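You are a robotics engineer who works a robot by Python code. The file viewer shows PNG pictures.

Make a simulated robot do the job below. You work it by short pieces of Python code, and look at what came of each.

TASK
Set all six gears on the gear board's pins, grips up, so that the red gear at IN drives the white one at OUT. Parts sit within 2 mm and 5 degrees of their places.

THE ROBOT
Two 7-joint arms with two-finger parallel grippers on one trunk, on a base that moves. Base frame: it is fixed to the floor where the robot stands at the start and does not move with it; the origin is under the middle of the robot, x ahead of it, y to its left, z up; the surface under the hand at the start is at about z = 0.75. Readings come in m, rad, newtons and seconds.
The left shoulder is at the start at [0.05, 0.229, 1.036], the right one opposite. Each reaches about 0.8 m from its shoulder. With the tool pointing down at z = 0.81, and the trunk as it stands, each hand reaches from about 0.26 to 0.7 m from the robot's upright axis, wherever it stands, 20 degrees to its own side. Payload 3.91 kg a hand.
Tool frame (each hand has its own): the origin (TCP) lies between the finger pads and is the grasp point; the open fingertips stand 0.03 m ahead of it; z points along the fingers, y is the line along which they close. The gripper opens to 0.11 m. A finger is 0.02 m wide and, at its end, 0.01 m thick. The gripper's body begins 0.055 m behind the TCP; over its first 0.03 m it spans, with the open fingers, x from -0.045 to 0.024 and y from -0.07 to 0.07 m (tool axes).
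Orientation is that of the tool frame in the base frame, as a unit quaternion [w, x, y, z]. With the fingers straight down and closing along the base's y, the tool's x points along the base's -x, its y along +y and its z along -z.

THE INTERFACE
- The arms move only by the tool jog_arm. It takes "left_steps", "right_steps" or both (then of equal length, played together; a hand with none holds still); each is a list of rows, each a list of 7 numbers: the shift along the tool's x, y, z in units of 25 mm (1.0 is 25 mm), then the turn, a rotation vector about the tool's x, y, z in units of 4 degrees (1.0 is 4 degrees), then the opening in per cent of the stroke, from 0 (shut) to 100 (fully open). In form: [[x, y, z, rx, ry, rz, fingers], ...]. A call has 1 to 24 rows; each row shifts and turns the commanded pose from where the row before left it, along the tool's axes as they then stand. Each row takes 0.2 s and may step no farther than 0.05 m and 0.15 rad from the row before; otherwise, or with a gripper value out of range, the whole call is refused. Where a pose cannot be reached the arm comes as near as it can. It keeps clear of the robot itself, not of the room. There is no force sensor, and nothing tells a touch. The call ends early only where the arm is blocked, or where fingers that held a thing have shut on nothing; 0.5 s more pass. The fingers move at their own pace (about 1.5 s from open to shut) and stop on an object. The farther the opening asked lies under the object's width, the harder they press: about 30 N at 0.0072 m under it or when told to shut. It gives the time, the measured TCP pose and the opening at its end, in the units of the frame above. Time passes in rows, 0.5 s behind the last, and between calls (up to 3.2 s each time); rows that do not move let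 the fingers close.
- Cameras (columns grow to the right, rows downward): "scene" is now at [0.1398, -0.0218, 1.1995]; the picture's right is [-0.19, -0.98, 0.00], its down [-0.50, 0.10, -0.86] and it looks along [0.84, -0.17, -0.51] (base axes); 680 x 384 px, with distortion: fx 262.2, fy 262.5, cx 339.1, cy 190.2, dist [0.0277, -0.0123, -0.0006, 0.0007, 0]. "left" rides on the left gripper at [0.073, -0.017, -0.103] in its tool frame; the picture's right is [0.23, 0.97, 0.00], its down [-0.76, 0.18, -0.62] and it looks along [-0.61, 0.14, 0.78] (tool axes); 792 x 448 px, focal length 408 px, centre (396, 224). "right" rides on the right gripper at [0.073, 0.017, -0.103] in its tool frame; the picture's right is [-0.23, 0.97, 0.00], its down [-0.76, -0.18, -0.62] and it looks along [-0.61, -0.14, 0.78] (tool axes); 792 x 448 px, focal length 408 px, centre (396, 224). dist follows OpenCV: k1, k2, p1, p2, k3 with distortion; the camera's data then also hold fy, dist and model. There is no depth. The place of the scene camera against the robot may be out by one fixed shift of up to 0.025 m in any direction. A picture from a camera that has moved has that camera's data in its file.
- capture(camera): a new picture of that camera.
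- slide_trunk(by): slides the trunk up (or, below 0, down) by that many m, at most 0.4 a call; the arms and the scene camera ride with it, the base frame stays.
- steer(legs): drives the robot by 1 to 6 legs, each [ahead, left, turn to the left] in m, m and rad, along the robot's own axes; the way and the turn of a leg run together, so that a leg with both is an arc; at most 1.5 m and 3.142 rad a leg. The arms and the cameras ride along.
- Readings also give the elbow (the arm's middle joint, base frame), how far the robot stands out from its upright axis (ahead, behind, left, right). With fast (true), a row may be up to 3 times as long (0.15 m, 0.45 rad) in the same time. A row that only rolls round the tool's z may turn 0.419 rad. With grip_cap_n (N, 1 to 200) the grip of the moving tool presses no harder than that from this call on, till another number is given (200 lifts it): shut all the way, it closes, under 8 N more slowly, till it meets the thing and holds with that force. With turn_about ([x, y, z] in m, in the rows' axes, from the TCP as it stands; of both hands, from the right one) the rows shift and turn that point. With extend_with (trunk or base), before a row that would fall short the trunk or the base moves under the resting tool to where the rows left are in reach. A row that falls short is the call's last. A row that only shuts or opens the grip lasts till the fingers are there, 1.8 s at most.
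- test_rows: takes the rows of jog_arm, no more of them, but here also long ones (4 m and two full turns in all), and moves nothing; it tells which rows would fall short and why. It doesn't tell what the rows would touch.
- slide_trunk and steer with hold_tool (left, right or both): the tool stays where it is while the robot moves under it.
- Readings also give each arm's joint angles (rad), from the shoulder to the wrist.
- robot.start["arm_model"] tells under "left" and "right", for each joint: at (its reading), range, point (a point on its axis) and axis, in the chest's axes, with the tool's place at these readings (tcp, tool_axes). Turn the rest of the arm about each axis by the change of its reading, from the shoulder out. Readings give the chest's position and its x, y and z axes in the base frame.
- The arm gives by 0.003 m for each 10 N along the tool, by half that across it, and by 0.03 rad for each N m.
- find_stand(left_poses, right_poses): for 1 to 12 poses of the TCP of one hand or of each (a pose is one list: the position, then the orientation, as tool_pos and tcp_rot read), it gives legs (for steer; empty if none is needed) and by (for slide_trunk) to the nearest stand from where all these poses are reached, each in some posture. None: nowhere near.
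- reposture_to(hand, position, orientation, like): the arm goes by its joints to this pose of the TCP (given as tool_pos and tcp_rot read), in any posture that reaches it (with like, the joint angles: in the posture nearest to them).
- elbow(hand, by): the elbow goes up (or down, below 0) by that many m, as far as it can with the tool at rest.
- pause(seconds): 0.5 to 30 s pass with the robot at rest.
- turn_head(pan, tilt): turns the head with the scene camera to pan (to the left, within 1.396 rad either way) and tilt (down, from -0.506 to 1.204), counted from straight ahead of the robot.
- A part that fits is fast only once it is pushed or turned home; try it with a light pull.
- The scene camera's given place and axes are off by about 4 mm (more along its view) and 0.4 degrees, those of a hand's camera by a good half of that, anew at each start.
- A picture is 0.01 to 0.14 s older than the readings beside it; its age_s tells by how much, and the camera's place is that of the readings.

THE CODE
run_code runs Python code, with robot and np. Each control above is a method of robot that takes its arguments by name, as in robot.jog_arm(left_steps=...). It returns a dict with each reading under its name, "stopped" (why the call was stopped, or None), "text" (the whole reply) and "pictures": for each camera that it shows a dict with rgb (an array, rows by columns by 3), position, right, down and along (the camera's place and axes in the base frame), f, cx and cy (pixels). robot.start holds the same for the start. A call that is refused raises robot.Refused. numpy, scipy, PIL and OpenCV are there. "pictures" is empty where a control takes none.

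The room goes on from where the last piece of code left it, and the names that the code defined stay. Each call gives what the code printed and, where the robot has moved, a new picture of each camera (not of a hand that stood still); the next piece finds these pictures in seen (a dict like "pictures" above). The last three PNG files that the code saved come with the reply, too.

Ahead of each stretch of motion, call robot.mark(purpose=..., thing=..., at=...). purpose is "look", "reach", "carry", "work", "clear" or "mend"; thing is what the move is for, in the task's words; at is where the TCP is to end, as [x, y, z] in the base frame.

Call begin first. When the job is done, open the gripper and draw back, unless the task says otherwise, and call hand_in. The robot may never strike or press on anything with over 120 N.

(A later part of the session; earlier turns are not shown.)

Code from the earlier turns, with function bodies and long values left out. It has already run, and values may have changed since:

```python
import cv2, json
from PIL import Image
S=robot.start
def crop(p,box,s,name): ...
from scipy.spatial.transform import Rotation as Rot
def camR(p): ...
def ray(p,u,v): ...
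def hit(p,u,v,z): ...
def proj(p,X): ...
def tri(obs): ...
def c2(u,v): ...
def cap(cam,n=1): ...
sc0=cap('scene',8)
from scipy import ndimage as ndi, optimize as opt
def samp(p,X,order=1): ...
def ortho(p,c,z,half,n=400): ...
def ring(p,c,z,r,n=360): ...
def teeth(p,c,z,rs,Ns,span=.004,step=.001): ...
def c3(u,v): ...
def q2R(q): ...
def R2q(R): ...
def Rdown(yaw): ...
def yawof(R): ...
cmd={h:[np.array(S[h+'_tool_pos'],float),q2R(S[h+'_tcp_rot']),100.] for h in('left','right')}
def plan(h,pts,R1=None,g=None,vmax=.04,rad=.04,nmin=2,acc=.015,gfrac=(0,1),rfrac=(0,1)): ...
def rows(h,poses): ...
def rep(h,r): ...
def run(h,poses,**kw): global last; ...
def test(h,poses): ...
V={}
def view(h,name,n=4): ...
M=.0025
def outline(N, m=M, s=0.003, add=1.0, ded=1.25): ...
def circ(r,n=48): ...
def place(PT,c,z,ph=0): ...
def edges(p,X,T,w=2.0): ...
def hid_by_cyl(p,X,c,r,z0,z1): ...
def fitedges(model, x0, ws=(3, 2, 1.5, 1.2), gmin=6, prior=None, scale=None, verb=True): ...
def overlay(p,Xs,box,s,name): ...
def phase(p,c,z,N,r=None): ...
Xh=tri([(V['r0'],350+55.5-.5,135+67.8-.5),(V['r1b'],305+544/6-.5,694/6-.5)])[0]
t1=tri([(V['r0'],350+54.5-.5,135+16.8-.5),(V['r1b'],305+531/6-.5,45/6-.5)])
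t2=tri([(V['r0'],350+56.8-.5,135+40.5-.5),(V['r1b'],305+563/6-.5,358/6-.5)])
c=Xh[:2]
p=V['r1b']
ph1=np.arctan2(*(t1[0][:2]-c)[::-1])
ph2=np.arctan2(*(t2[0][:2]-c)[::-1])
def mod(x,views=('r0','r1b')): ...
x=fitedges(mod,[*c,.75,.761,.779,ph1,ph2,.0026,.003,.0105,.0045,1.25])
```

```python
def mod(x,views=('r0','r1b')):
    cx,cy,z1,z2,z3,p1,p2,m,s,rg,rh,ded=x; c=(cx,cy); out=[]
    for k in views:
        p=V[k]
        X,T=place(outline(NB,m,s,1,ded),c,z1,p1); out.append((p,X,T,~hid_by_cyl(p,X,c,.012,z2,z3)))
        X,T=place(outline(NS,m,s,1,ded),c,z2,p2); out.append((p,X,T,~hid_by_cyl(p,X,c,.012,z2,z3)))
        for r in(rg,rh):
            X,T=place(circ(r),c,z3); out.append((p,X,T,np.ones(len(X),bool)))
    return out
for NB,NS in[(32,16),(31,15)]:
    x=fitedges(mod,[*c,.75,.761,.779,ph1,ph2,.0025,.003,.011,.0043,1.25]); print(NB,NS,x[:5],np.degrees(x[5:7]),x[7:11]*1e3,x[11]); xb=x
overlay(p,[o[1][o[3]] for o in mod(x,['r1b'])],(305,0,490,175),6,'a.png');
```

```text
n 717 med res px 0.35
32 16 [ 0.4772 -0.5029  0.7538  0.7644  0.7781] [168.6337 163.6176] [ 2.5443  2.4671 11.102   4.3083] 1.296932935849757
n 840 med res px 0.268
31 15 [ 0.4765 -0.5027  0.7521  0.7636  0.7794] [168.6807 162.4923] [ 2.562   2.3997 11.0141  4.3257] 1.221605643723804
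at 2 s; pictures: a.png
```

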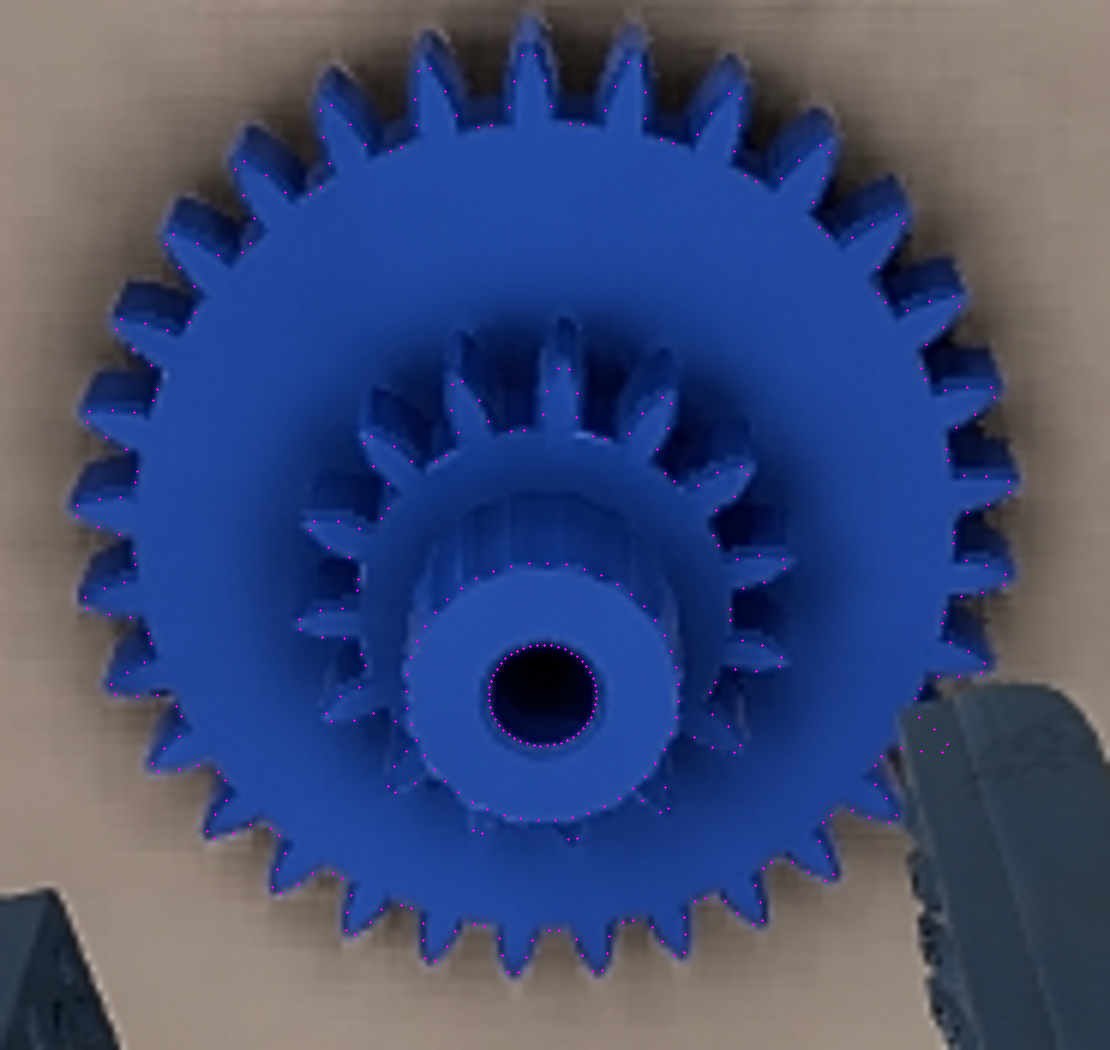

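```python
def adj(p,dt=(0,0,0),dr=(0,0,0)):
    q=dict(p); R=Rot.from_rotvec(dr).as_matrix()@camR(p)
    q['position']=np.array(p['position'])+dt; q['right'],q['down'],q['along']=R.T; return q
def mod2(x):
    cx,cy,z1,z2,z3,p1,p2,m,s,rg,rh,ded=x[:12]; c=(cx,cy); out=[]
    for p in [adj(V['r0'],x[15:18],x[12:15]),adj(V['r1b'],(0,0,0),x[12:15])]:
        X,T=place(outline(NB,m,s,1,ded),c,z1,p1); out.append((p,X,T,~hid_by_cyl(p,X,c,.012,z2,z3)))
        X,T=place(outline(NS,m,s,1,ded),c,z2,p2); out.append((p,X,T,~hid_by_cyl(p,X,c,.012,z2,z3)))
        for r,dz in((rg,0),(rh,x[18])):
            X,T=place(circ(r),c,z3-dz); out.append((p,X,T,np.ones(len(X),bool)))
    return out
x=fitedges(mod2,np.r_[xb,np.zeros(7)],ws=(1.5,1.2,1.2),prior=lambda x:np.r_[x[12:15]/.005*.3,x[15:18]/.001*.3]); print(x[:5],np.degrees(x[5:7]),x[7:11]*1e3,x[11],np.degrees(x[12:15]),x[15:]*1e3)
def tips(p,g):
    P=[[xx,sg*(g/2+t),z] for sg in(-1,1) for t in(0,.01) for xx in np.linspace(-.01,.01,9) for z in [.03]]+[[xx,sg*g/2,z] for sg in(-1,1) for xx in(-.01,.01) for z in np.linspace(-.03,.03,13)]
    return p['tp']+np.array(P)@p['tR'].T
overlay(V['r1b'],[tips(V['r1b'],.05)],(200,90,580,310),4,'a.png');
overlay(V['r0'],[tips(V['r0'],.11)],(120,70,700,320),2.7,'b.png');
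```

```text
n 834 med res px 0.207
[ 0.4762 -0.5029  0.7576  0.7686  0.7847] [168.8255 162.6113] [ 2.5119  2.4393 10.7579  4.273 ] 1.2237414406445923 [-0.2254 -0.4029  0.0878] [-0.2599  0.473  -0.368   1.0212]
at 2 s; pictures: a.png, b.png
```

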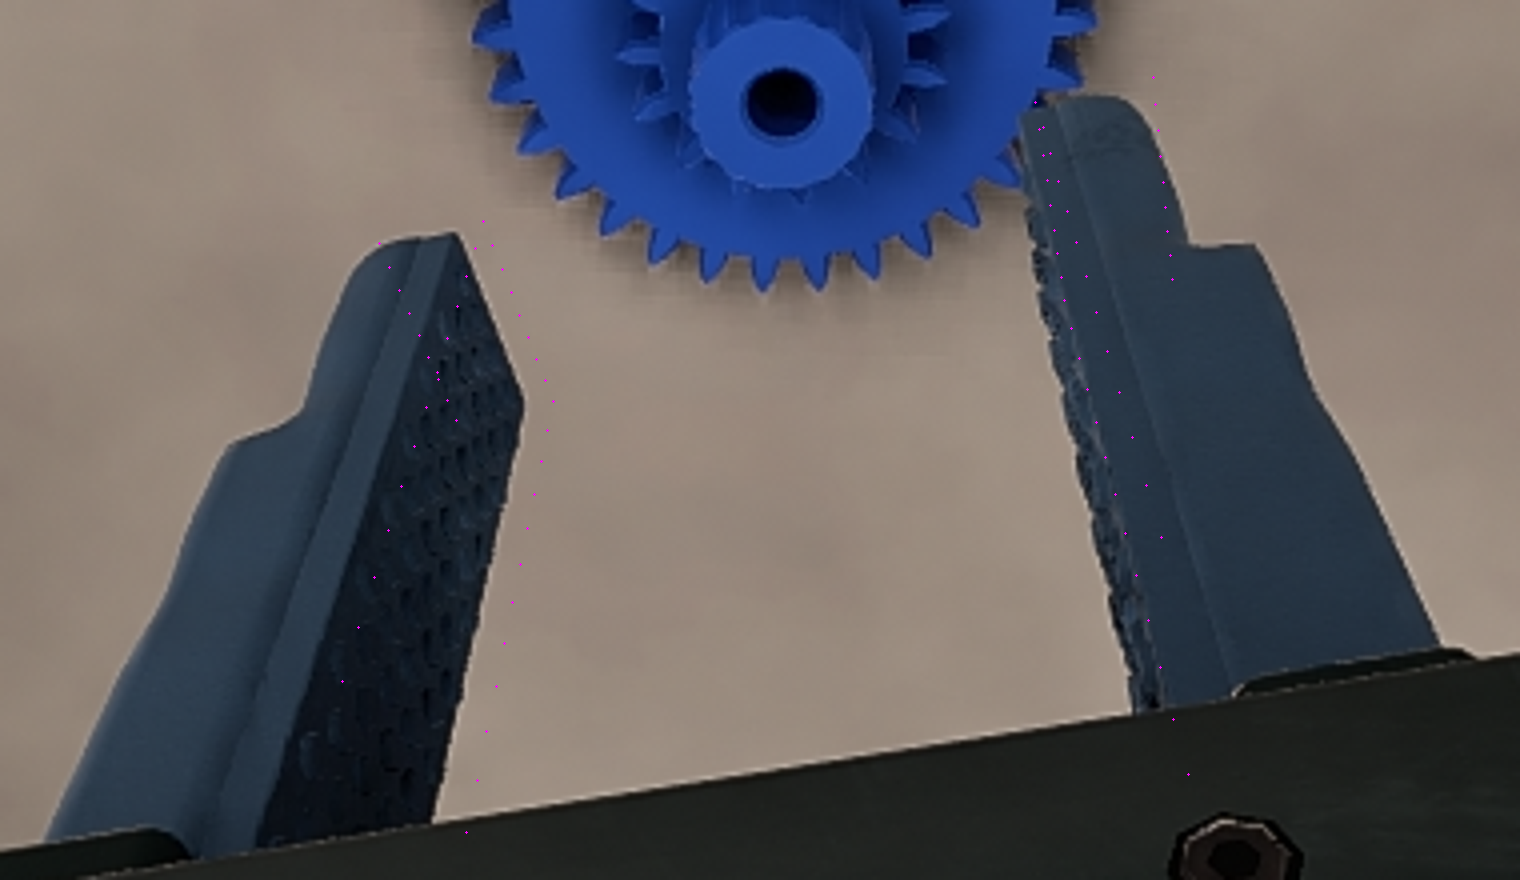

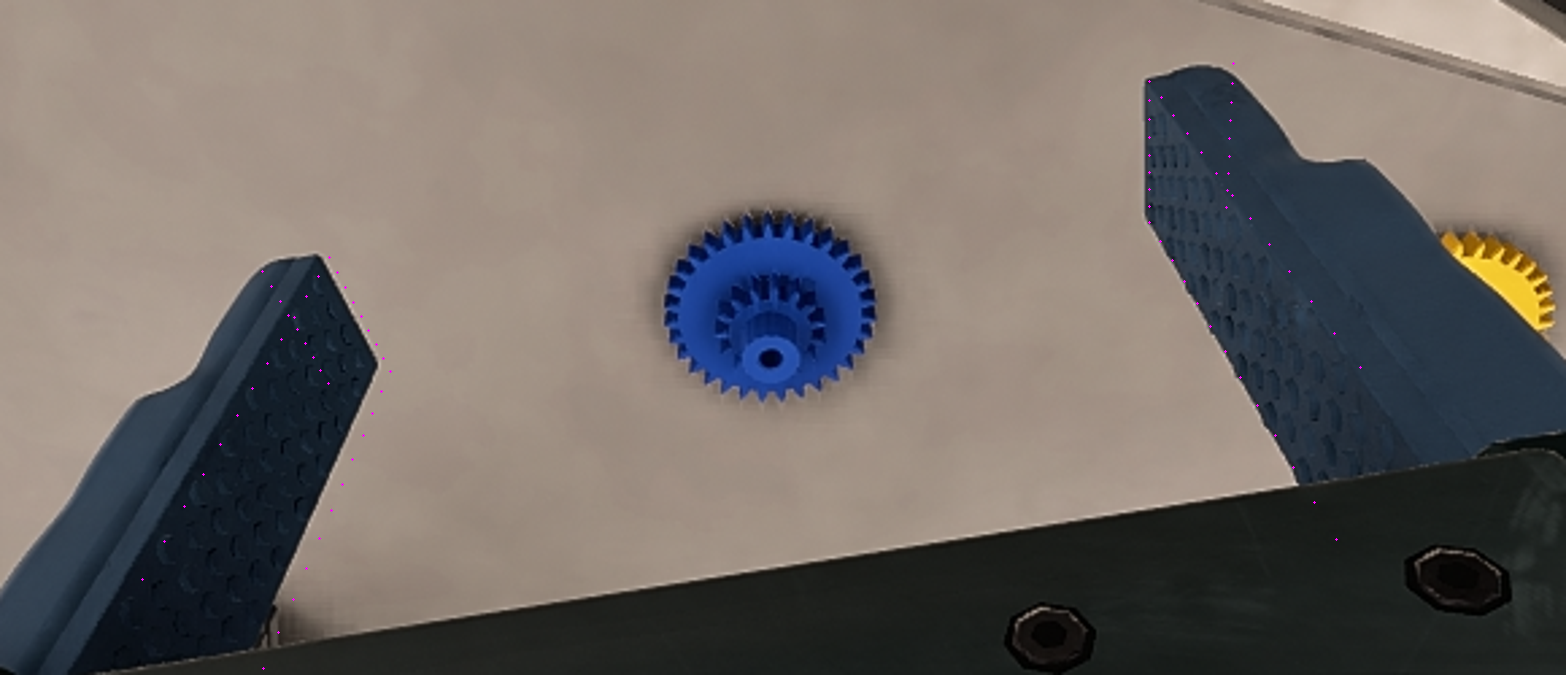

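```python
NOM={'right':(np.array([.0725,.0172,-.103]),np.array([[-.2260,.9741,0],[-.7616,-.1767,-.6235],[-.6074,-.1409,.7818]]).T),
     'left':(np.array([.0725,-.0172,-.103]),np.array([[.2260,.9741,0],[-.7616,.1767,-.6235],[-.6074,.1409,.7818]]).T)}
CAL={'right':np.zeros(6),'left':np.zeros(6)}
def toolcam(p,cal=None):
    h=p['hand']; cal=CAL[h] if cal is None else cal
    q=dict(p); R=Rot.from_rotvec(cal[3:6]).as_matrix()@NOM[h][1]
    q['position']=NOM[h][0]+cal[:3]; q['right'],q['down'],q['along']=R.T; return q
def fingeredges(g,h,hw=.01,zt=.03):
    X=[];T=[]
    for sg in(-1,1):
        face=abs(sg*g/2-NOM[h][0][1])>.015 and sg*(sg*g/2-NOM[h][0][1])>0
        if face:
            for xx in np.linspace(-.008,.008,12): X.append([xx,sg*g/2,zt]);T.append([1,0,0])
            for z in np.linspace(-.01,.027,14): X.append([-hw,sg*g/2,z]);T.append([0,0,1])
        for t in np.linspace(.0008,.003,5): X.append([hw,sg*(g/2+t),zt]);T.append([0,1,0])
    return np.array(X,float),np.array(T,float)
def modf(x):
    out=[]
    for k,g in FV:
        X,T=fingeredges(g,V[k]['hand']); out.append((toolcam(V[k],x),X,T,np.ones(len(X),bool)))
    return out
FV=[('r0',.11),('r1b',.0497)]
x=fitedges(modf,[0,.0015,0,0,0,0],ws=(5,3,2,1.5),prior=lambda x:np.r_[x[:3]/.002,x[3:]/.004]*.5); print(x[:3]*1e3,np.degrees(x[3:])); CAL['right']=x
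FV=[('l0',.11)]
x=fitedges(modf,[0,0,0,0,0,0],ws=(8,5,3,2,1.5),prior=lambda x:np.r_[x[:3]/.002,x[3:]/.004]*.5); print(x[:3]*1e3,np.degrees(x[3:])); CAL['left']=x
o=modf(x)[0]; overlay(o[0],[o[1]],(100,80,680,330),2.7,'b.png')
def worldcam(p,cal=None):
    # tool pose from the camera's given pose and nominal mount, then the calibrated mount
    h=p['hand']; Rt=camR(p)@NOM[h][1].T; pt=np.array(p['position'])-Rt@NOM[h][0]
    Rt=Rot.from_matrix([Rt,p['tR']]).mean().as_matrix(); pt=(pt+p['tp'])/2
    q=toolcam(p,cal); R=Rt@camR(q); q['position']=pt+Rt@q['position']; q['right'],q['down'],q['along']=R.T; q['ep']=pt;q['eR']=Rt; return q
def mod2(x):
    cx,cy,z1,z2,z3,p1,p2,s,rg,rh=x[:10]; c=(cx,cy); out=[]
    for p in [adj(W0,x[10:13]),W1]:
        X,T=place(outline(NB,M,s),c,z1,p1); out.append((p,X,T,~hid_by_cyl(p,X,c,.012,z2,z3)))
        X,T=place(outline(NS,M,s),c,z2,p2); out.append((p,X,T,~hid_by_cyl(p,X,c,.012,z2,z3)))
        for r,dz in((rg,0),(rh,x[13])):
            X,T=place(circ(r),c,z3-dz); out.append((p,X,T,np.ones(len(X),bool)))
    return out
W0,W1=worldcam(V['r0']),worldcam(V['r1b']); print(W0['ep'],W1['ep'])
a=hit(W1,305+544/6-.5,694/6-.5,.785); b=hit(W0,405,202.3,.785)
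x=fitedges(mod2,np.r_[a[:2],.7586,.7696,.7856,xb[5:7],.0024,.0107,.0043,a-b,.001],prior=lambda x:x[10:13]/.01); print(x[:5],np.degrees(x[5:7]),x[7:]*1e3)
overlay(W1,[o[1][o[3]] for o in mod2(x)[4:]],(305,0,490,175),6,'a.png');
```

```text
n 97 med res px 0.271
[-3.6655  2.2607  0.9019] [ 0.0985  1.0036 -0.124 ]
n 59 med res px 0.195
[ 2.7248  1.3476 -0.5825] [0.1174 0.7027 0.5004]
[ 0.3137 -0.4747  1.0113] [ 0.468  -0.5007  0.8642]
n 835 med res px 0.224
[ 0.474  -0.5001  0.7555  0.7672  0.7838] [168.9268 162.6586] [ 2.3053 10.6173  4.2088  2.331   0.7795  4.7165  0.9716]
at 2 s; pictures: b.png, a.png
```

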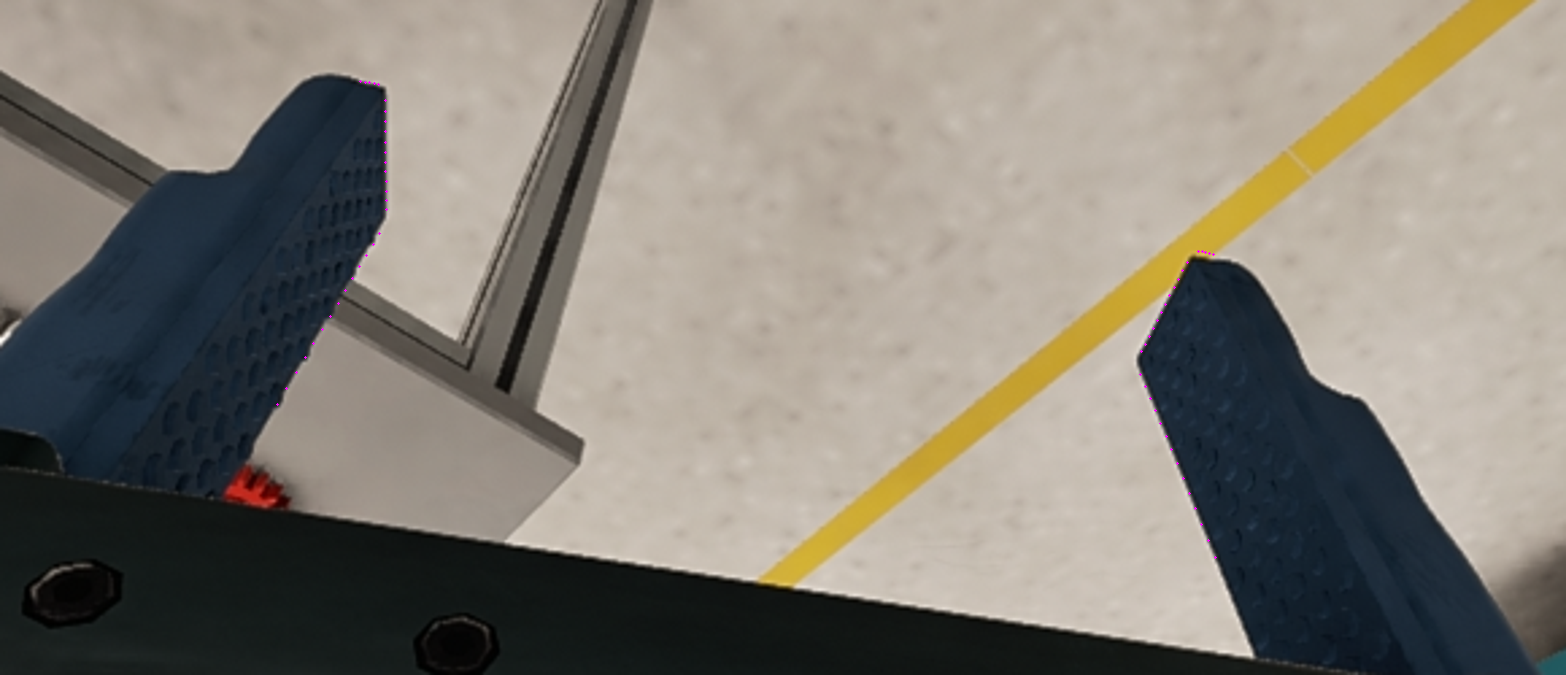

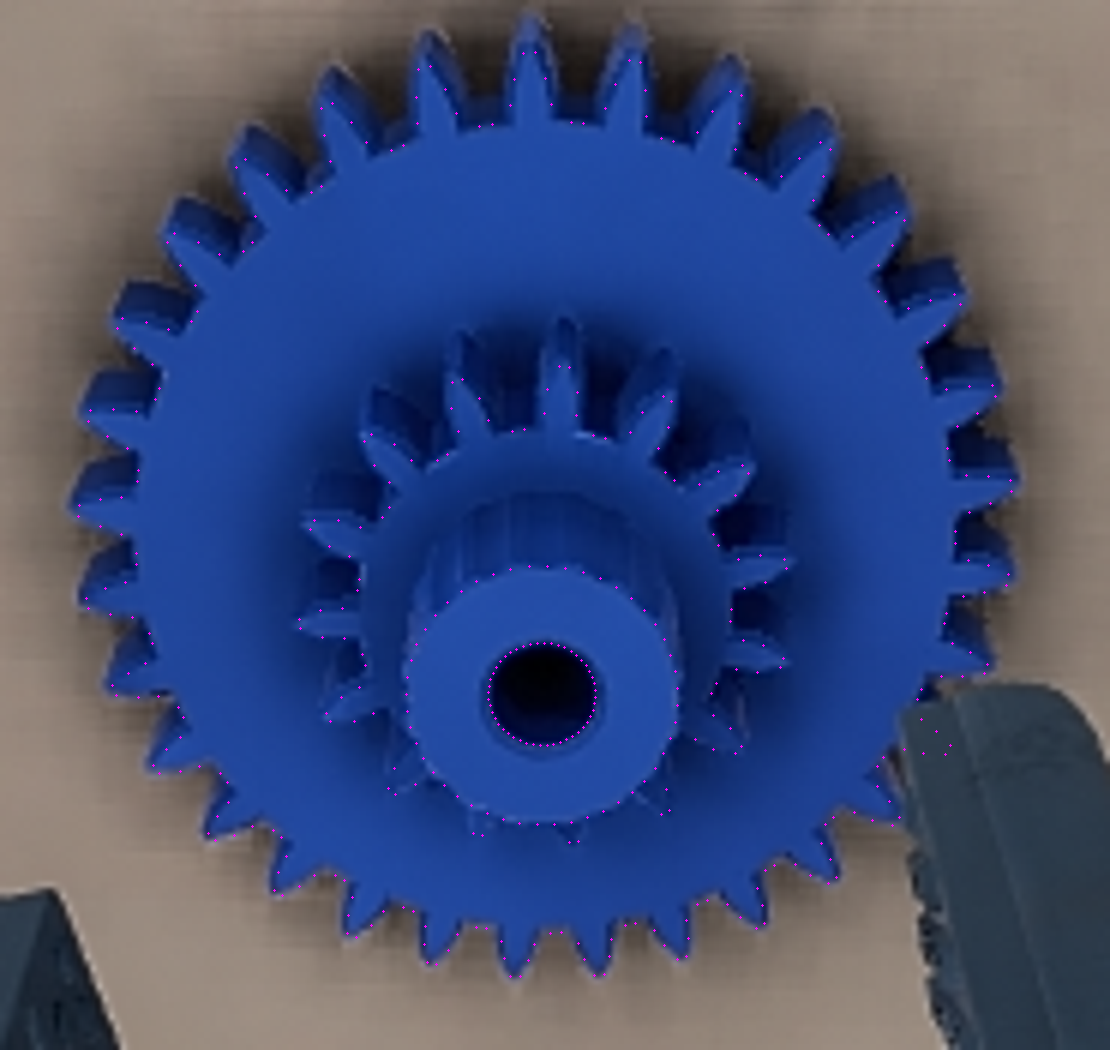

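```python
FC={'right':[(.0497,-1,1,313.75,147.5),(.0497,-1,-1,330.75,190.75),(.0497,1,1,454.75,117.25),(.11,-1,1,237.3,163.6),(.11,-1,-1,259.5,203.6),(.11,1,1,543.6,99.1),(.11,1,-1,543.6,149.1)],
    'left':[(.11,-1,1,100+385/2.7-.5,80+87/2.7-.5),(.11,-1,-1,100+386/2.7-.5,80+217/2.7-.5),(.11,1,1,100+1192/2.7-.5,80+256/2.7-.5),(.11,1,-1,100+1137/2.7-.5,80+359/2.7-.5)]}
def fres(h,cal,hw,dg=0):
    q=toolcam(V[h[0]+'0'],cal); A=np.array(FC[h])
    return (proj(q,np.c_[A[:,2]*hw,A[:,1]*(A[:,0]/2+dg),np.full(len(A),.03)])-A[:,3:]).ravel()
for h in FC:
    so=opt.least_squares(lambda x:fres(h,np.r_[x[:3],0,0,0],x[3]),[0,0,0,.01]); print(h,so.x*1e3,so.fun.round(1)); CAL[h]=np.r_[so.x[:3],0,0,0]
def mod2(x):
    cx,cy,z1,z2,z3,p1,p2,s,rg,rh=x[:10]; c=(cx,cy); out=[]
    for p in [adj(worldcam(V['r0'],x[14:20]),x[10:13]),worldcam(V['r1b'],x[14:20])]:
        X,T=place(outline(NB,M,s),c,z1,p1); out.append((p,X,T,~hid_by_cyl(p,X,c,.012,z2,z3)))
        X,T=place(outline(NS,M,s),c,z2,p2); out.append((p,X,T,~hid_by_cyl(p,X,c,.012,z2,z3)))
        for r,dz in((rg,0),(rh,x[13])):
            X,T=place(circ(r),c,z3-dz); out.append((p,X,T,np.ones(len(X),bool)))
    return out
W0,W1=worldcam(V['r0']),worldcam(V['r1b'])
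a=hit(W1,305+544/6-.5,694/6-.5,.785); b=hit(W0,405,202.3,.785)
x=fitedges(mod2,np.r_[a[:2],.7586,.7696,.7856,xb[5:7],.0024,.0107,.0043,a-b,.001,CAL['right'],.009],prior=lambda x:np.r_[x[10:13]/.001*.3,x[14:17]/.002*.3,x[17:20]/.004*.3,.5*fres('right',x[14:20],x[20])]); print(x[:5],np.degrees(x[5:7]),x[7:17]*1e3,np.degrees(x[17:20]),x[20])
xb2=x
```

```text
right [-1.8587  1.9786  1.9089  9.4457] [ 0.9 -0.   0.9 -0.4 -1.9  0.5 -0.2  0.5 -0.3  1.1  0.2 -0.8  0.5 -0.8]
left [4.0182 0.3408 0.5749 9.4324] [ 0.2 -0.  -0.1 -0.6 -0.   0.  -0.1  0.7]
n 839 med res px 0.21
[ 0.4759 -0.5003  0.7567  0.7677  0.7837] [168.8729 162.6312] [ 2.393  10.6855  4.2449  0.2359  0.7764 -1.4119  1.0157 -0.76    2.4385  2.2927] [ 0.2193 -0.4077 -0.1265] 0.00950489479661376
at 2 s; pictures: none, as the robot has not moved
```

```python
CAL['right']=xb2[14:20].copy()
robot.mark(purpose='reach',thing='blue gear',at=[.476,-.500,.801])
r=run('right',plan('right',[[.477,-.501,.835],[.477,-.501,.802]],Rdown(0),36,acc=.008,vmax=.02))
```

```text
right t 3.6 stop None pos [ 0.4773 -0.5001  0.8024] err mm [0.3 0.9 0.4] rot err deg [ 0.     -0.2292  0.3438] gap 0.0405 q [-0.962, 2.162, 0.398, 1.311, 2.11, -1.079, -0.007] elbow [0.2085, -0.4824, 1.1274] chest [0.0008, 0.0002, 1.036]
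at 4 s; pictures: scene, right
```

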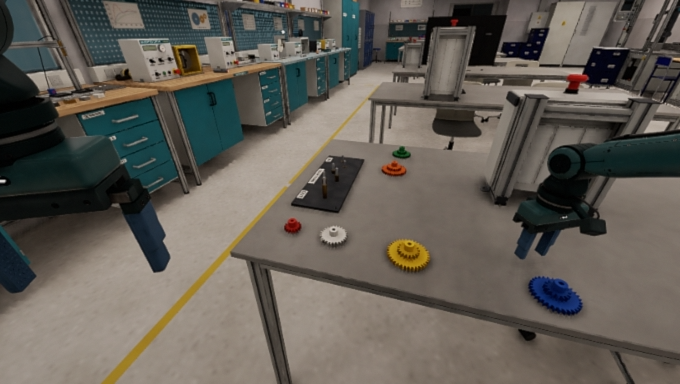

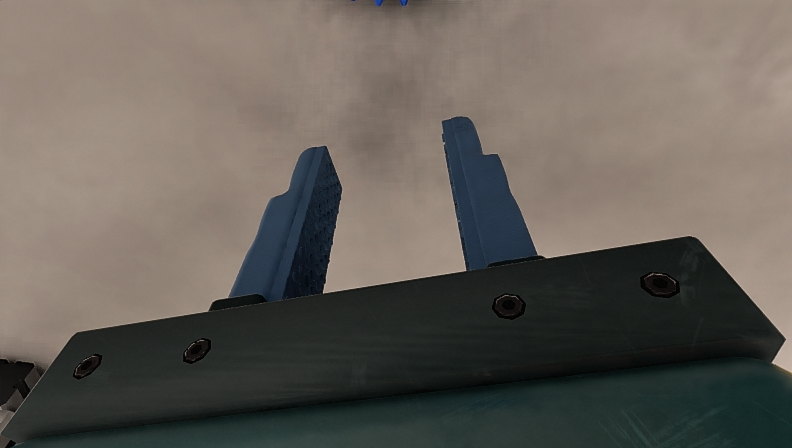

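```python
p=view('right','r2'); W=worldcam(p); print(W['ep'])
def fingermask(p,X,g,tp=np.zeros(3),tR=np.eye(3)):
    o=tR.T@(np.array(p['position'])-tp); Y=(X-tp)@tR; h=np.zeros(len(X),bool)
    for z in np.linspace(-.055,.03,35):
        t=(z-Y[:,2])/(o[2]-Y[:,2]); Z=Y+t[:,None]*(o-Y); th=.012 if z>.01 else .019
        h|=(t>0)&(np.abs(Z[:,0])<.0115)&(np.abs(Z[:,1])>g/2-.001)&(np.abs(Z[:,1])<g/2+th)
    t=(-.055-Y[:,2])/(o[2]-Y[:,2]); Z=Y+t[:,None]*(o-Y); h|=(Z[:,0]<.026)&(np.abs(Z[:,1])<.08)
    return h
def mod3(x):
    cx,cy,z1,z2,z3,p1,p2,s,rg,rh=x[:10]; c=(cx,cy); out=[]; p=W
    X,T=place(outline(NB,M,s),c,z1,p1); out.append([p,X,T,~hid_by_cyl(p,X,c,.012,z2,z3)])
    X,T=place(outline(NS,M,s),c,z2,p2); out.append([p,X,T,~hid_by_cyl(p,X,c,.012,z2,z3)])
    for r,dz in((rg,0),(rh,.001)):
        X,T=place(circ(r),c,z3-dz); out.append([p,X,T,np.ones(len(X),bool)])
    for o in out: o[3]&=~fingermask(p,o[1],.04,p['ep'],p['eR'])
    return out
x=fitedges(mod3,xb2[:10],ws=(5,4,3,2,1.5)); print(x[:5],np.degrees(x[5:7]),x[7:]*1e3); print('in hand',W['eR'].T@(np.r_[x[:2],x[3]]-W['ep'])*1e3)
overlay(W,[o[1][o[3]] for o in mod3(x)],(270,25,520,255),4.5,'a.png');
```

```text
[ 0.477  -0.5003  0.8021]
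numpy/_core/fromnumeric.py:3860: RuntimeWarning: Mean of empty slice.
  return _methods._mean(a, axis=axis, dtype=dtype,
numpy/_core/_methods.py:144: RuntimeWarning: invalid value encountered in scalar divide
  ret = ret.dtype.type(ret / rcount)
n 0 med res px nan
[ 0.4759 -0.5003  0.7567  0.7677  0.7837] [542.6168 162.6312] [ 2.393  10.6855  4.2449]
in hand [ 1.2327  0.0794 34.3779]
at 4 s; pictures: a.png
```

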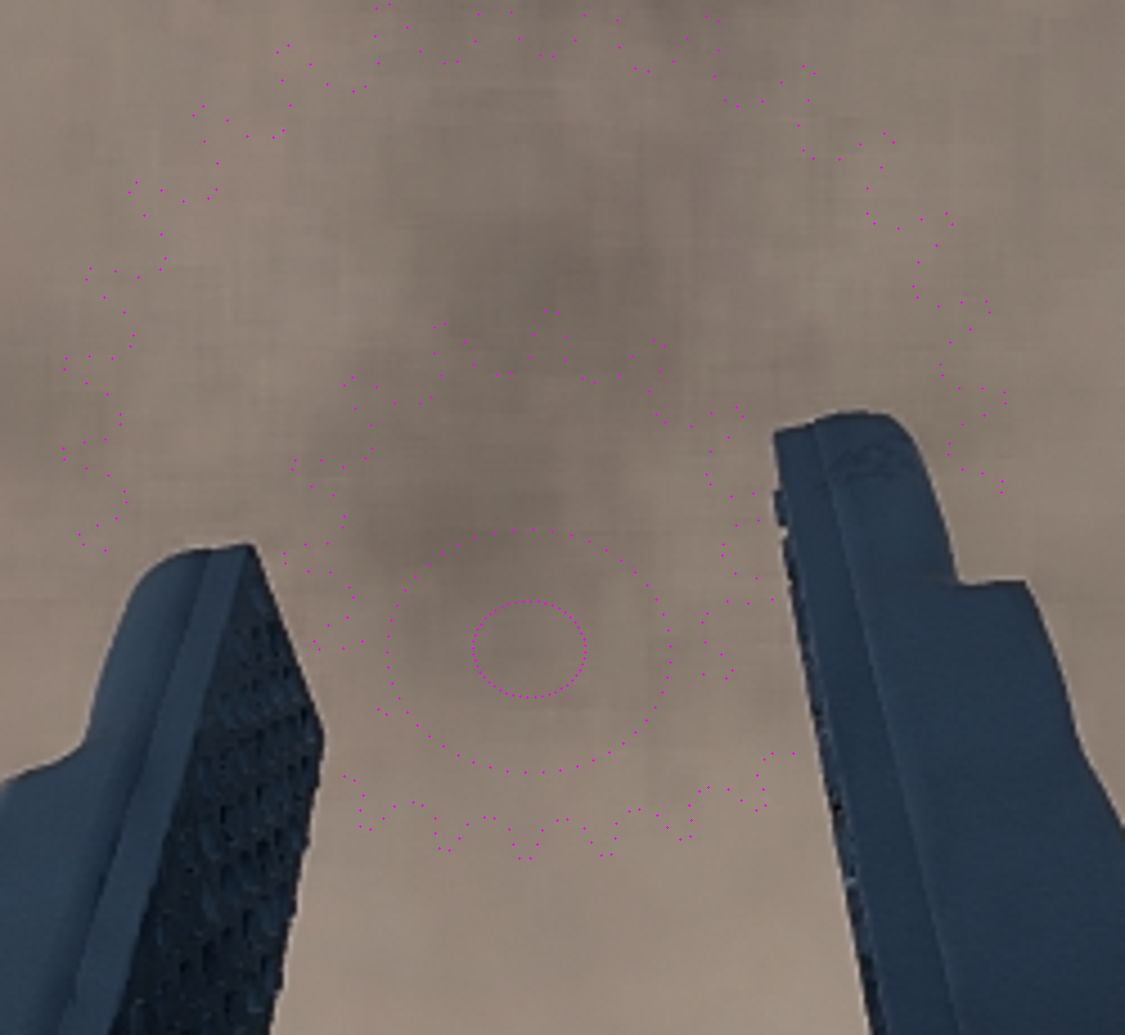

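```python
sc1=cap('scene',4); p=view('right','r2b')
crop(sc1,(515,265,595,325),10,'a.png'); crop(p,(300,0,480,40),6,'b.png')
def darkc(p,u,v,r=3):
    im=p['rgbf'].sum(2)[v-r:v+r+1,u-r-1:u+r+2]; w=np.clip((im.min()+np.median(im))/2-im,0,None); c=ndi.center_of_mass(w); return u-r-1+c[1],v-r+c[0]
a=darkc(sc0,532,250); b=darkc(sc1,561,284); print(a,b)
A,B=hit(sc0,*a,.795),hit(sc1,*b,.795); print(A,B,B-A,xb2[:2]+(B-A)[:2])
W=worldcam(p); print([hit(W,u,v,.7567) for u,v in[(355,2),(379.5,6),(404,5)]])
d=np.abs(sc1['rgbf']/sc1['rgbf'].mean()-sc0['rgbf']/sc0['rgbf'].mean()).sum(2); Image.fromarray(np.clip(d*200,0,255).astype(np.uint8)).save('c.png')
```

```text
(np.float64(531.0996360327571), np.float64(251.040491355778)) (np.float64(560.3783351120597), np.float64(283.65581643543226))
[ 0.4762 -0.5093  0.795 ] [ 0.3921 -0.4933  0.795 ] [-0.0842  0.0161  0.    ] [ 0.3918 -0.4842]
[array([ 0.4288, -0.5001,  0.7567]), array([ 0.4316, -0.4927,  0.7567]), array([ 0.4331, -0.485 ,  0.7567])]
at 4 s; pictures: a.png, b.png, c.png
```

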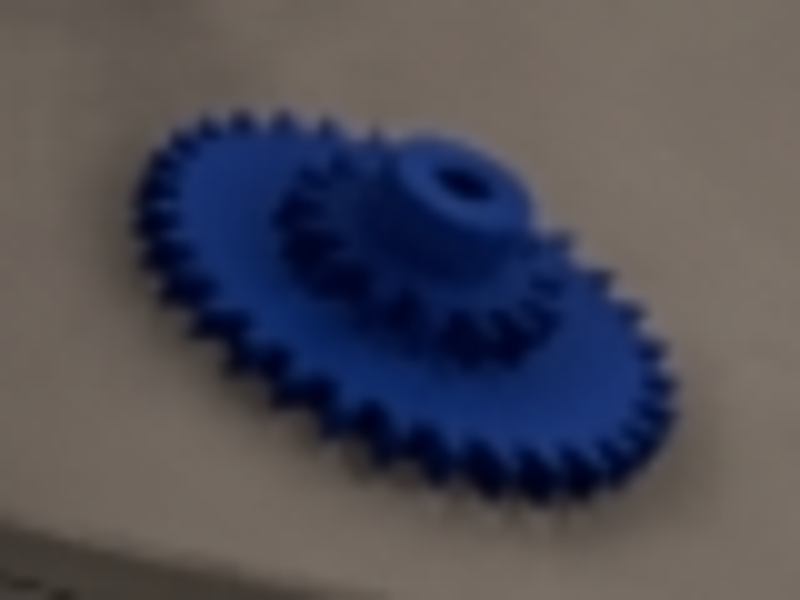

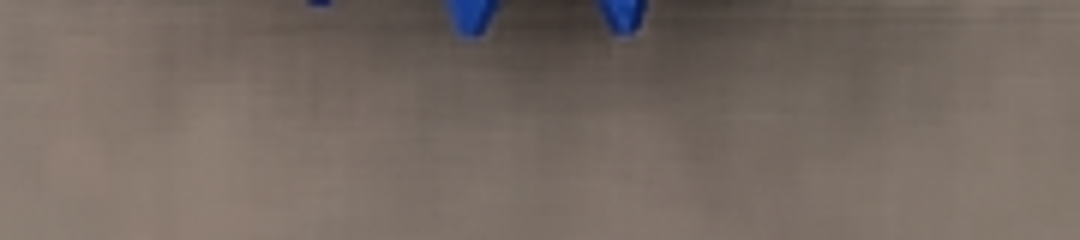

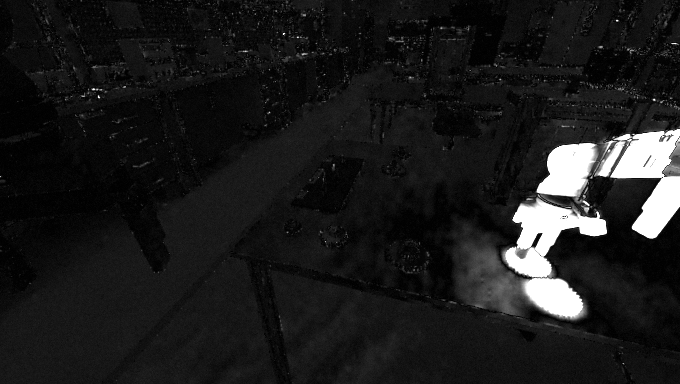

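```python
robot.mark(purpose='mend',thing='blue gear',at=[.392,-.484,.801])
r=run('right',plan('right',[[.46,-.498,.835],[.392,-.4845,.84],[.392,-.4845,.824]],Rdown(0),40,acc=.012,vmax=.03))
p=view('right','r3'); W=worldcam(p); print(W['ep'])
GE={'blue':dict(NB=31,NS=15)}
H1,H2,H3=.009,.020,.036   # heights above the gear's underside (first guess)
RG,RH,ST=.0107,.00425,.0024
def gearpts(name,p,c,z0,p1,p2,g=None,tilt=(0,0)):
    G=GE[name]; out=[]; h1,h2,h3=G.get('H',(H1,H2,H3))
    X,T=place(outline(G['NB'],M,ST),c,z0+h1,p1); v=~hid_by_cyl(p,X,c,.012,z0+h1,z0+h3)
    if G['NS']: v&=~hid_by_cyl(p,X,c,M*(G['NS']/2+1),z0+h1,z0+h2)
    out.append([p,X,T,v])
    if G['NS']:
        X,T=place(outline(G['NS'],M,ST),c,z0+h2,p2); out.append([p,X,T,~hid_by_cyl(p,X,c,.012,z0+h2,z0+h3)])
    for r,dz in((RG,0),(RH,.001)):
        X,T=place(circ(r),c,z0+h3-dz); out.append([p,X,T,np.ones(len(X),bool)])
    Rt=Rot.from_rotvec([tilt[0],tilt[1],0]).as_matrix(); c0=np.r_[c[0],c[1],z0]
    for o in out:
        o[1]=(o[1]-c0)@Rt.T+c0
        if g: o[3]=o[3]&~fingermask(p,o[1],g,p['ep'],p['eR'])
    return out
def bestphase(p,c,z,N,g=None,extra=None):
    sc=[];phs=np.arange(12)/12*2*np.pi/N
    for ph in phs:
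        X,T=place(outline(N,M,ST),c,z,ph); e,n,gr=edges(p,X,T,1.0); v=np.ones(len(X),bool)
        if g: v&=~fingermask(p,X,g,p['ep'],p['eR'])
        if extra: v&=~extra(X)
        sc.append((np.minimum(gr,30)*v).sum()/max(1,v.sum()))
    return phs[np.argmax(sc)],max(sc)
def holepos(p,guess,z,r=16):
    u,v=proj(p,np.r_[guess[:2],z])[0].round().astype(int); im=ndi.gaussian_filter(p['rgbf'].max(2),1)[max(v-r,0):v+r+1,u-r:u+r+1]
    sm=ndi.gaussian_filter(im,3); k=np.unravel_index(sm.argmin(),sm.shape); lab,_=ndi.label(im<im.min()+.55*(np.percentile(im,80)-im.min())); c=ndi.center_of_mass(lab==lab[k])
    return hit(p,u-r+c[1],max(v-r,0)+c[0],z)
def fitgear(name,p,c,z0,g=None,show='a.png',free_tilt=False,hole=True,zs=.01,ph=None,extra=None):
    G=GE[name]; h1,h2,h3=G.get('H',(H1,H2,H3))
    if hole: c=holepos(p,c,z0+h3-.001)[:2]
    p1,p2=ph if ph is not None else (bestphase(p,c,z0+h1,G['NB'],g,extra)[0],bestphase(p,c,z0+h2,G['NS'],g,extra)[0] if G['NS'] else 0)
    vis=[o[3]&(~extra(o[1]) if extra else True) for o in gearpts(name,p,c,z0,p1,p2,g)]
    md=lambda x:[o[:3]+[v] for o,v in zip(gearpts(name,p,x[:2],x[2],x[3],x[4],None,x[5:7]),vis)]
    x=fitedges(md,[c[0],c[1],z0,p1,p2,0,0],prior=lambda x:np.r_[x[5:7]/(.05 if free_tilt else 1e-5),(x[2]-z0)/zs,x[4]-p2,np.repeat(x[5:7]*(0 if free_tilt else 1e3),50)])
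    print(name,'c',x[:3],'ph',np.degrees(x[3:5]),'tilt',np.degrees(x[5:7]))
    if 'ep' in p: print('  in hand mm',p['eR'].T@(x[:3]-p['ep'])*1e3)
    if show:
        Xs=[o[1][o[3]] for o in md(x)]; uv=proj(p,np.vstack(Xs)); b=np.r_[uv.min(0)-15,uv.max(0)+15].astype(int); overlay(p,Xs,tuple(b),900/max(b[2]-b[0],b[3]-b[1]),show)
    return x
x=fitgear('blue',W,(.392,-.484),.7477,.044)
```

```text
right t 5.3 stop None pos [ 0.3904 -0.4836  0.8248] err mm [-1.6  0.9  0.8] rot err deg [-0.1146  0.1146  0.2292] gap 0.0435 q [-0.447, 1.941, 0.087, 1.73, 1.864, -1.157, 0.194] elbow [0.1167, -0.5164, 1.1299] chest [0.0008, 0.0002, 1.0359]
[ 0.3905 -0.4834  0.8242]
n 358 med res px 0.176
blue c [ 0.3918 -0.4824  0.7482] ph [ 5.5273 17.9588] tilt [0. 0.]
  in hand mm [-1.5481  1.1943 75.9465]
at 5 s; pictures: scene, right, a.png
```

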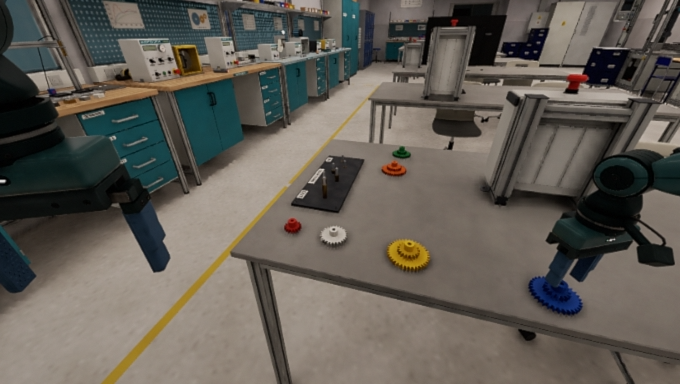

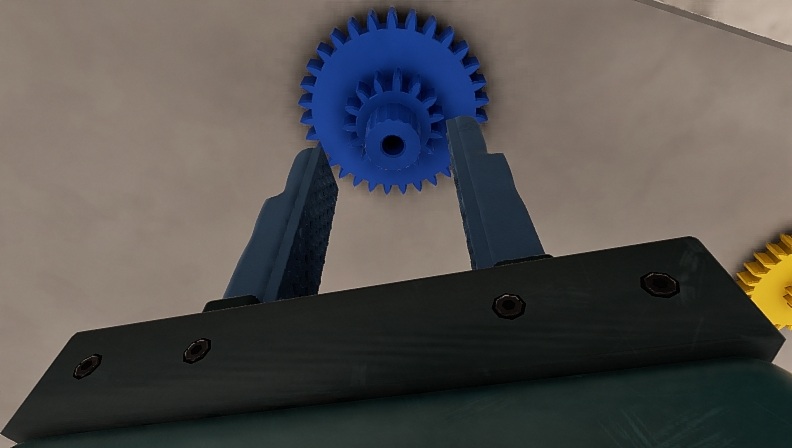

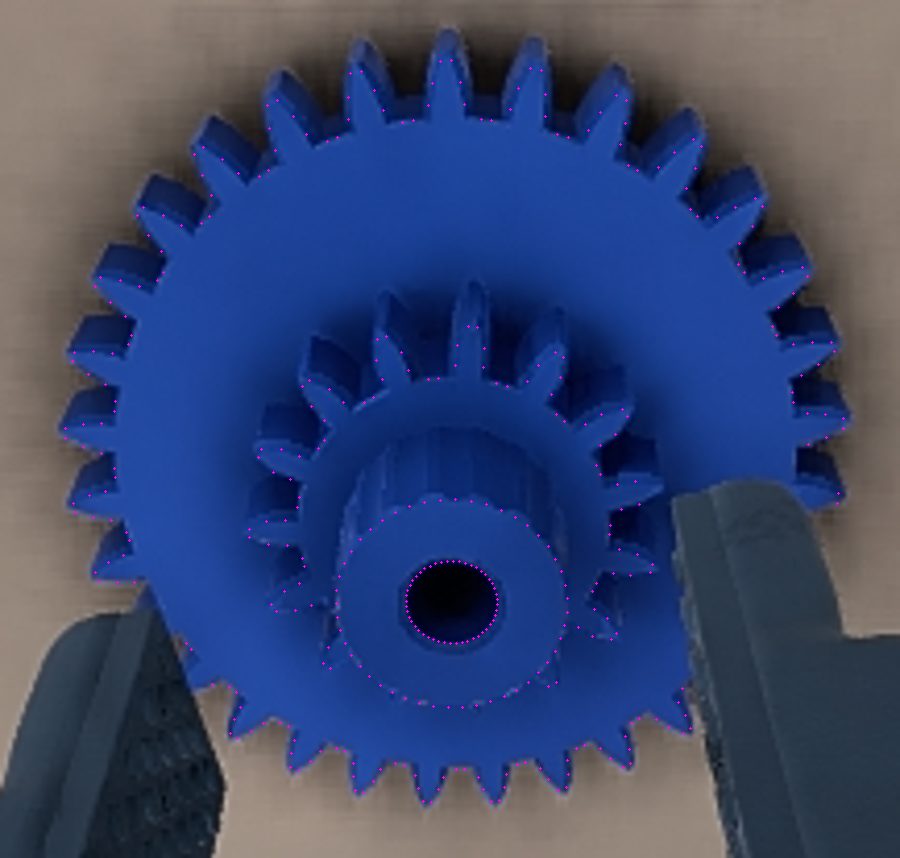

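```python
def grip(h,g,**kw): return run(h,[(cmd[h][0].copy(),cmd[h][1].copy(),g)],**kw)
robot.mark(purpose='reach',thing='blue gear',at=[.392,-.4825,.801])
r=run('right',plan('right',[[.3928,-.4835,.8005]],Rdown(0),36,acc=.007,vmax=.02))
W=worldcam(view('right','r4')); x=fitgear('blue',W,x[:2],.748,.04,show=None)
d=W['eR'].T@(x[:3]-W['ep'])
if np.abs(d[:2]).max()<.003 and .051<d[2]<.056:
    grip('right',0)
    W=worldcam(view('right','r5')); x=fitgear('blue',W,x[:2],.748,.021,free_tilt=True)
```

```text
right t 6.3 stop None pos [ 0.3958 -0.4834  0.8017] err mm [3.  0.1 1.2] rot err deg [-0.1146  0.2292  0.2292] gap 0.0406 q [-0.553, 1.948, 0.124, 1.709, 1.857, -1.094, 0.194] elbow [0.1256, -0.513, 1.1244] chest [0.0008, 0.0002, 1.0359]
n 313 med res px 0.189
blue c [ 0.3932 -0.4809  0.7475] ph [ 5.501  18.0855] tilt [0. 0.]
  in hand mm [ 1.1977  1.849  53.1017]
right t 7.0 stop None pos [ 0.3959 -0.4834  0.8018] err mm [3.1 0.1 1.3] rot err deg [-0.1146  0.1146  0.2292] gap 0.021 q [-0.552, 1.948, 0.124, 1.71, 1.857, -1.094, 0.192] elbow [0.1256, -0.513, 1.1244] chest [0.0008, 0.0002, 1.0359]
n 270 med res px 0.349
blue c [ 0.3932 -0.483   0.7473] ph [ 5.1719 17.8485] tilt [ 0.0914 -0.2034]
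  in hand mm [ 1.3297 -0.2592 53.368 ]
at 7 s; pictures: scene, right, a.png
```

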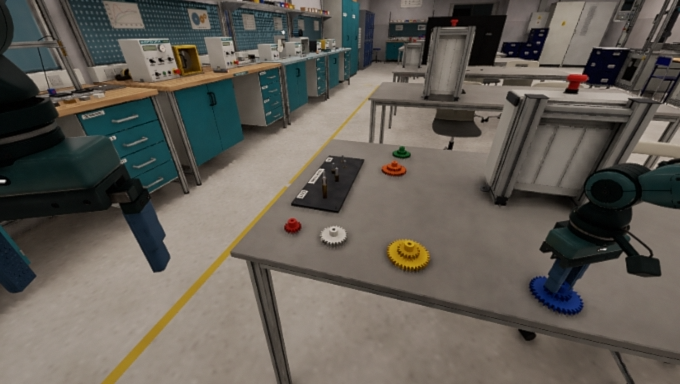

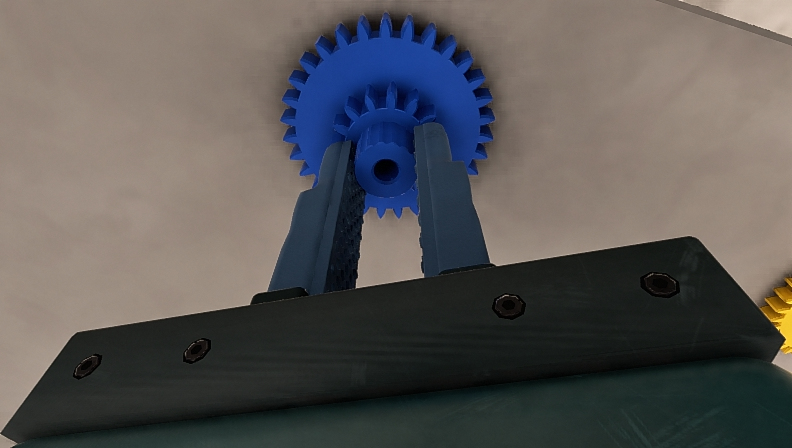

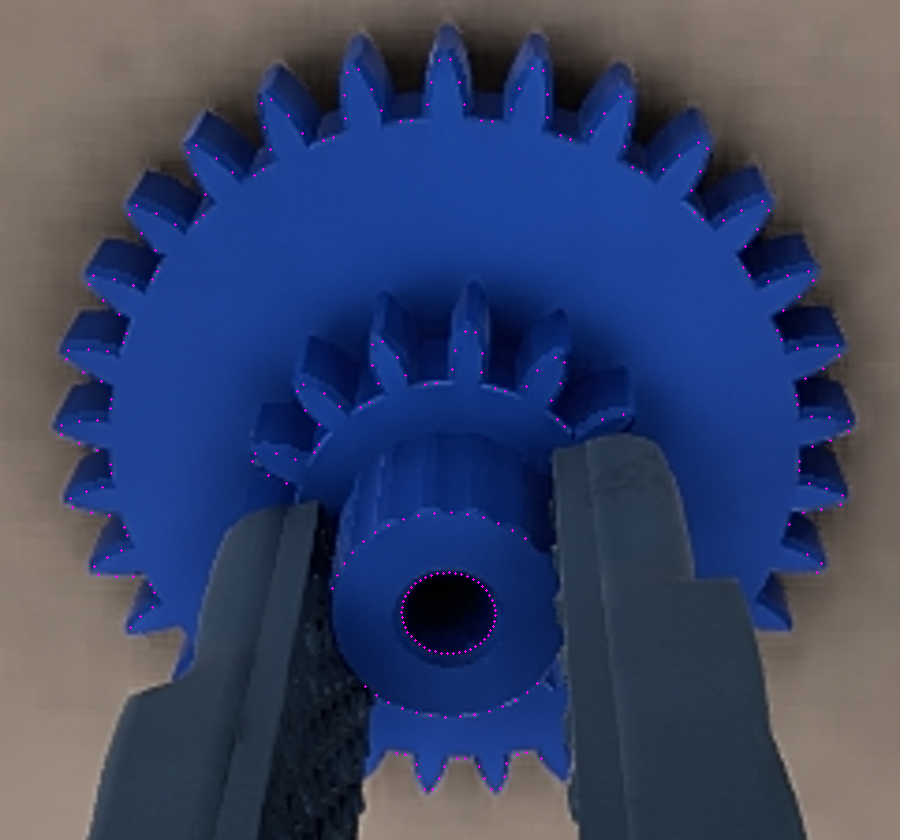

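```python
def fk(h,q,r=None):
    A=S['arm_model'][h]; R=np.eye(3); t=np.zeros(3)
    for qi,a0,pt,ax in zip(q,A['at'],A['point'],A['axis']):
        ax=np.array(ax)/np.linalg.norm(ax); Ri=Rot.from_rotvec(ax*(qi-a0)).as_matrix(); ti=np.array(pt)-Ri@np.array(pt)
        t=R@ti+t; R=R@Ri
    p=R@np.array(A['tcp'])+t; Q=R@np.array(A['tool_axes']).T
    if r is not None:
        C=np.array(r['chest axes']).T; p=C@p+np.array(r['chest position']); Q=C@Q
    return p,Q
def cmpv(k):
    p=V[k]; h=p['hand']; r=p['read']; f,F=fk(h,r[h+'_joint angles'],r); Rt=camR(p)@NOM[h][1].T; pt=p['position']-Rt@NOM[h][0]
    e=lambda R:np.degrees(Rot.from_matrix(R@p['cR'].T).as_rotvec()).round(2)
    print(k,'read',((p['tp']-p['cp'])*1e3).round(1),e(p['tR']),'cam',((pt-p['cp'])*1e3).round(1),e(Rt),'fk',((f-p['cp'])*1e3).round(1),e(F))
for k in ['r0','r1','r2','r3','r4','r5']: cmpv(k)
W=worldcam(view('right','r5b')); x=fitgear('blue',W,x[:2],.748,.021,free_tilt=True,show=None)
```

```text
r0 read [0. 0. 0.] [0. 0. 0.] cam [ 0.1  1.2 -0.7] [-0.02 -0.03  0.01] fk [ 1.3  0.8 -0. ] [ 0.08 -0.12 -0.03]
r1 read [-2.5  1.3 -0.7] [-0.11 -0.23  0.23] cam [-1.5  1.4 -0.8] [-0.12 -0.2   0.21] fk [ 0.1  0.9 -0.4] [-0.14 -0.26  0.21]
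r2 read [0.3 0.9 0.4] [ 0.   -0.23  0.34] cam [-0.3  0.4 -0.2] [-0.13 -0.28  0.13] fk [ 1.1  0.1 -0.8] [-0.14 -0.08  0.18]
r3 read [-1.6  0.9  0.8] [-0.11  0.11  0.23] cam [-1.5  1.3 -0.5] [-0.15  0.18  0.11] fk [ 0.6  2.3 -0.2] [-0.11  0.15  0.19]
r4 read [3.  0.1 1.2] [-0.11  0.23  0.23] cam [ 0.5  1.6 -1.1] [-0.08  0.23  0.18] fk [2.6 0.6 0.5] [-0.16  0.2   0.2 ]
r5 read [3.1 0.1 1.3] [-0.11  0.11  0.23] cam [ 0.6  1.6 -1. ] [-0.06  0.15  0.2 ] fk [2.7 1.  0.7] [-0.13  0.16  0.37]
n 266 med res px 0.34
blue c [ 0.3932 -0.483   0.7473] ph [ 5.1867 17.848 ] tilt [ 0.1103 -0.2601]
  in hand mm [ 1.3277 -0.2509 53.3444]
at 7 s; pictures: none, as the robot has not moved
```

```python
INH={}
def inhand(name,W,x):
    INH[name]=dict(d=W['eR'].T@(x[:3]-W['ep']),ph=x[3:5]-yawof(W['eR']))
inhand('blue',W,x)
robot.mark(purpose='carry',thing='blue gear',at=[.35,-.40,.95])
r=run('right',plan('right',[[.3928,-.4835,.87],[.35,-.40,.95]],Rdown(0),0))
W=worldcam(view('right','r6')); c=W['ep']+W['eR']@INH['blue']['d']; x=fitgear('blue',W,c[:2],c[2],.021,free_tilt=True,show=None)
scA=adj(sc0,(0,.009,-.011)); L0=worldcam(V['l0']); R0=worldcam(V['r0'])
print('corner',hit(scA,231,252,.748),hit(L0,315,251,.748),'far',hit(scA,333.7,139,.748),'edge',hit(scA,680,353,.748),hit(R0,316,0,.748),hit(R0,791,134,.748),hit(L0,0,73,.748))
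print('leg foot',hit(L0,335,60,0))
print('bench',[hit(scA,u,v,0) for u,v in[(187,193),(199,184),(285,127),(330,97)]],hit(L0,672,323,0.1),hit(L0,791,268,0.1),'bench top',[hit(scA,u,v,.9) for u,v in[(58,115),(155,93),(280,65)]])
print('line',hit(L0,385,296,0),hit(L0,760,0,0))
```

```text
right t 8.8 stop None pos [ 0.3511 -0.3995  0.9493] err mm [ 1.1  0.5 -0.7] rot err deg [-0.1146 -0.1146  0.1146] gap 0.021 q [-0.01, 2.039, 0.056, 2.016, 2.012, -1.412, 0.421] elbow [0.0738, -0.5041, 1.1772] chest [0.0008, 0.0001, 1.0364]
n 270 med res px 0.283
blue c [ 0.3496 -0.4     0.895 ] ph [ 5.015  17.4538] tilt [ 0.0039 -0.1857]
  in hand mm [ 1.3512 -0.319  53.4536]
corner [0.6381 0.1476 0.748 ] [0.6455 0.1496 0.748 ] far [ 1.3531 -0.2255  0.748 ] edge [ 0.2599 -0.5929  0.748 ] [ 0.2918 -0.5331  0.748 ] [ 0.505 -0.124  0.748] [ 0.4939 -0.1477  0.748 ]
leg foot [0.6577 0.0873 0.    ]
bench [array([2.3112, 0.9012, 0.    ]), array([2.4612, 0.8407, 0.    ]), array([4.0613, 0.0324, 0.    ]), array([ 6.0526, -0.9775,  0.    ])] [1.3248 1.5268 0.1   ] [0.964  1.7369 0.1   ] bench top [array([1.4187, 0.8936, 0.9   ]), array([1.8468, 0.6904, 0.9   ]), array([3.2741, 0.0048, 0.9   ])]
line [1.5384 0.4118 0.    ] [0.2827 1.0758 0.    ]
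at 9 s; pictures: scene, right
```

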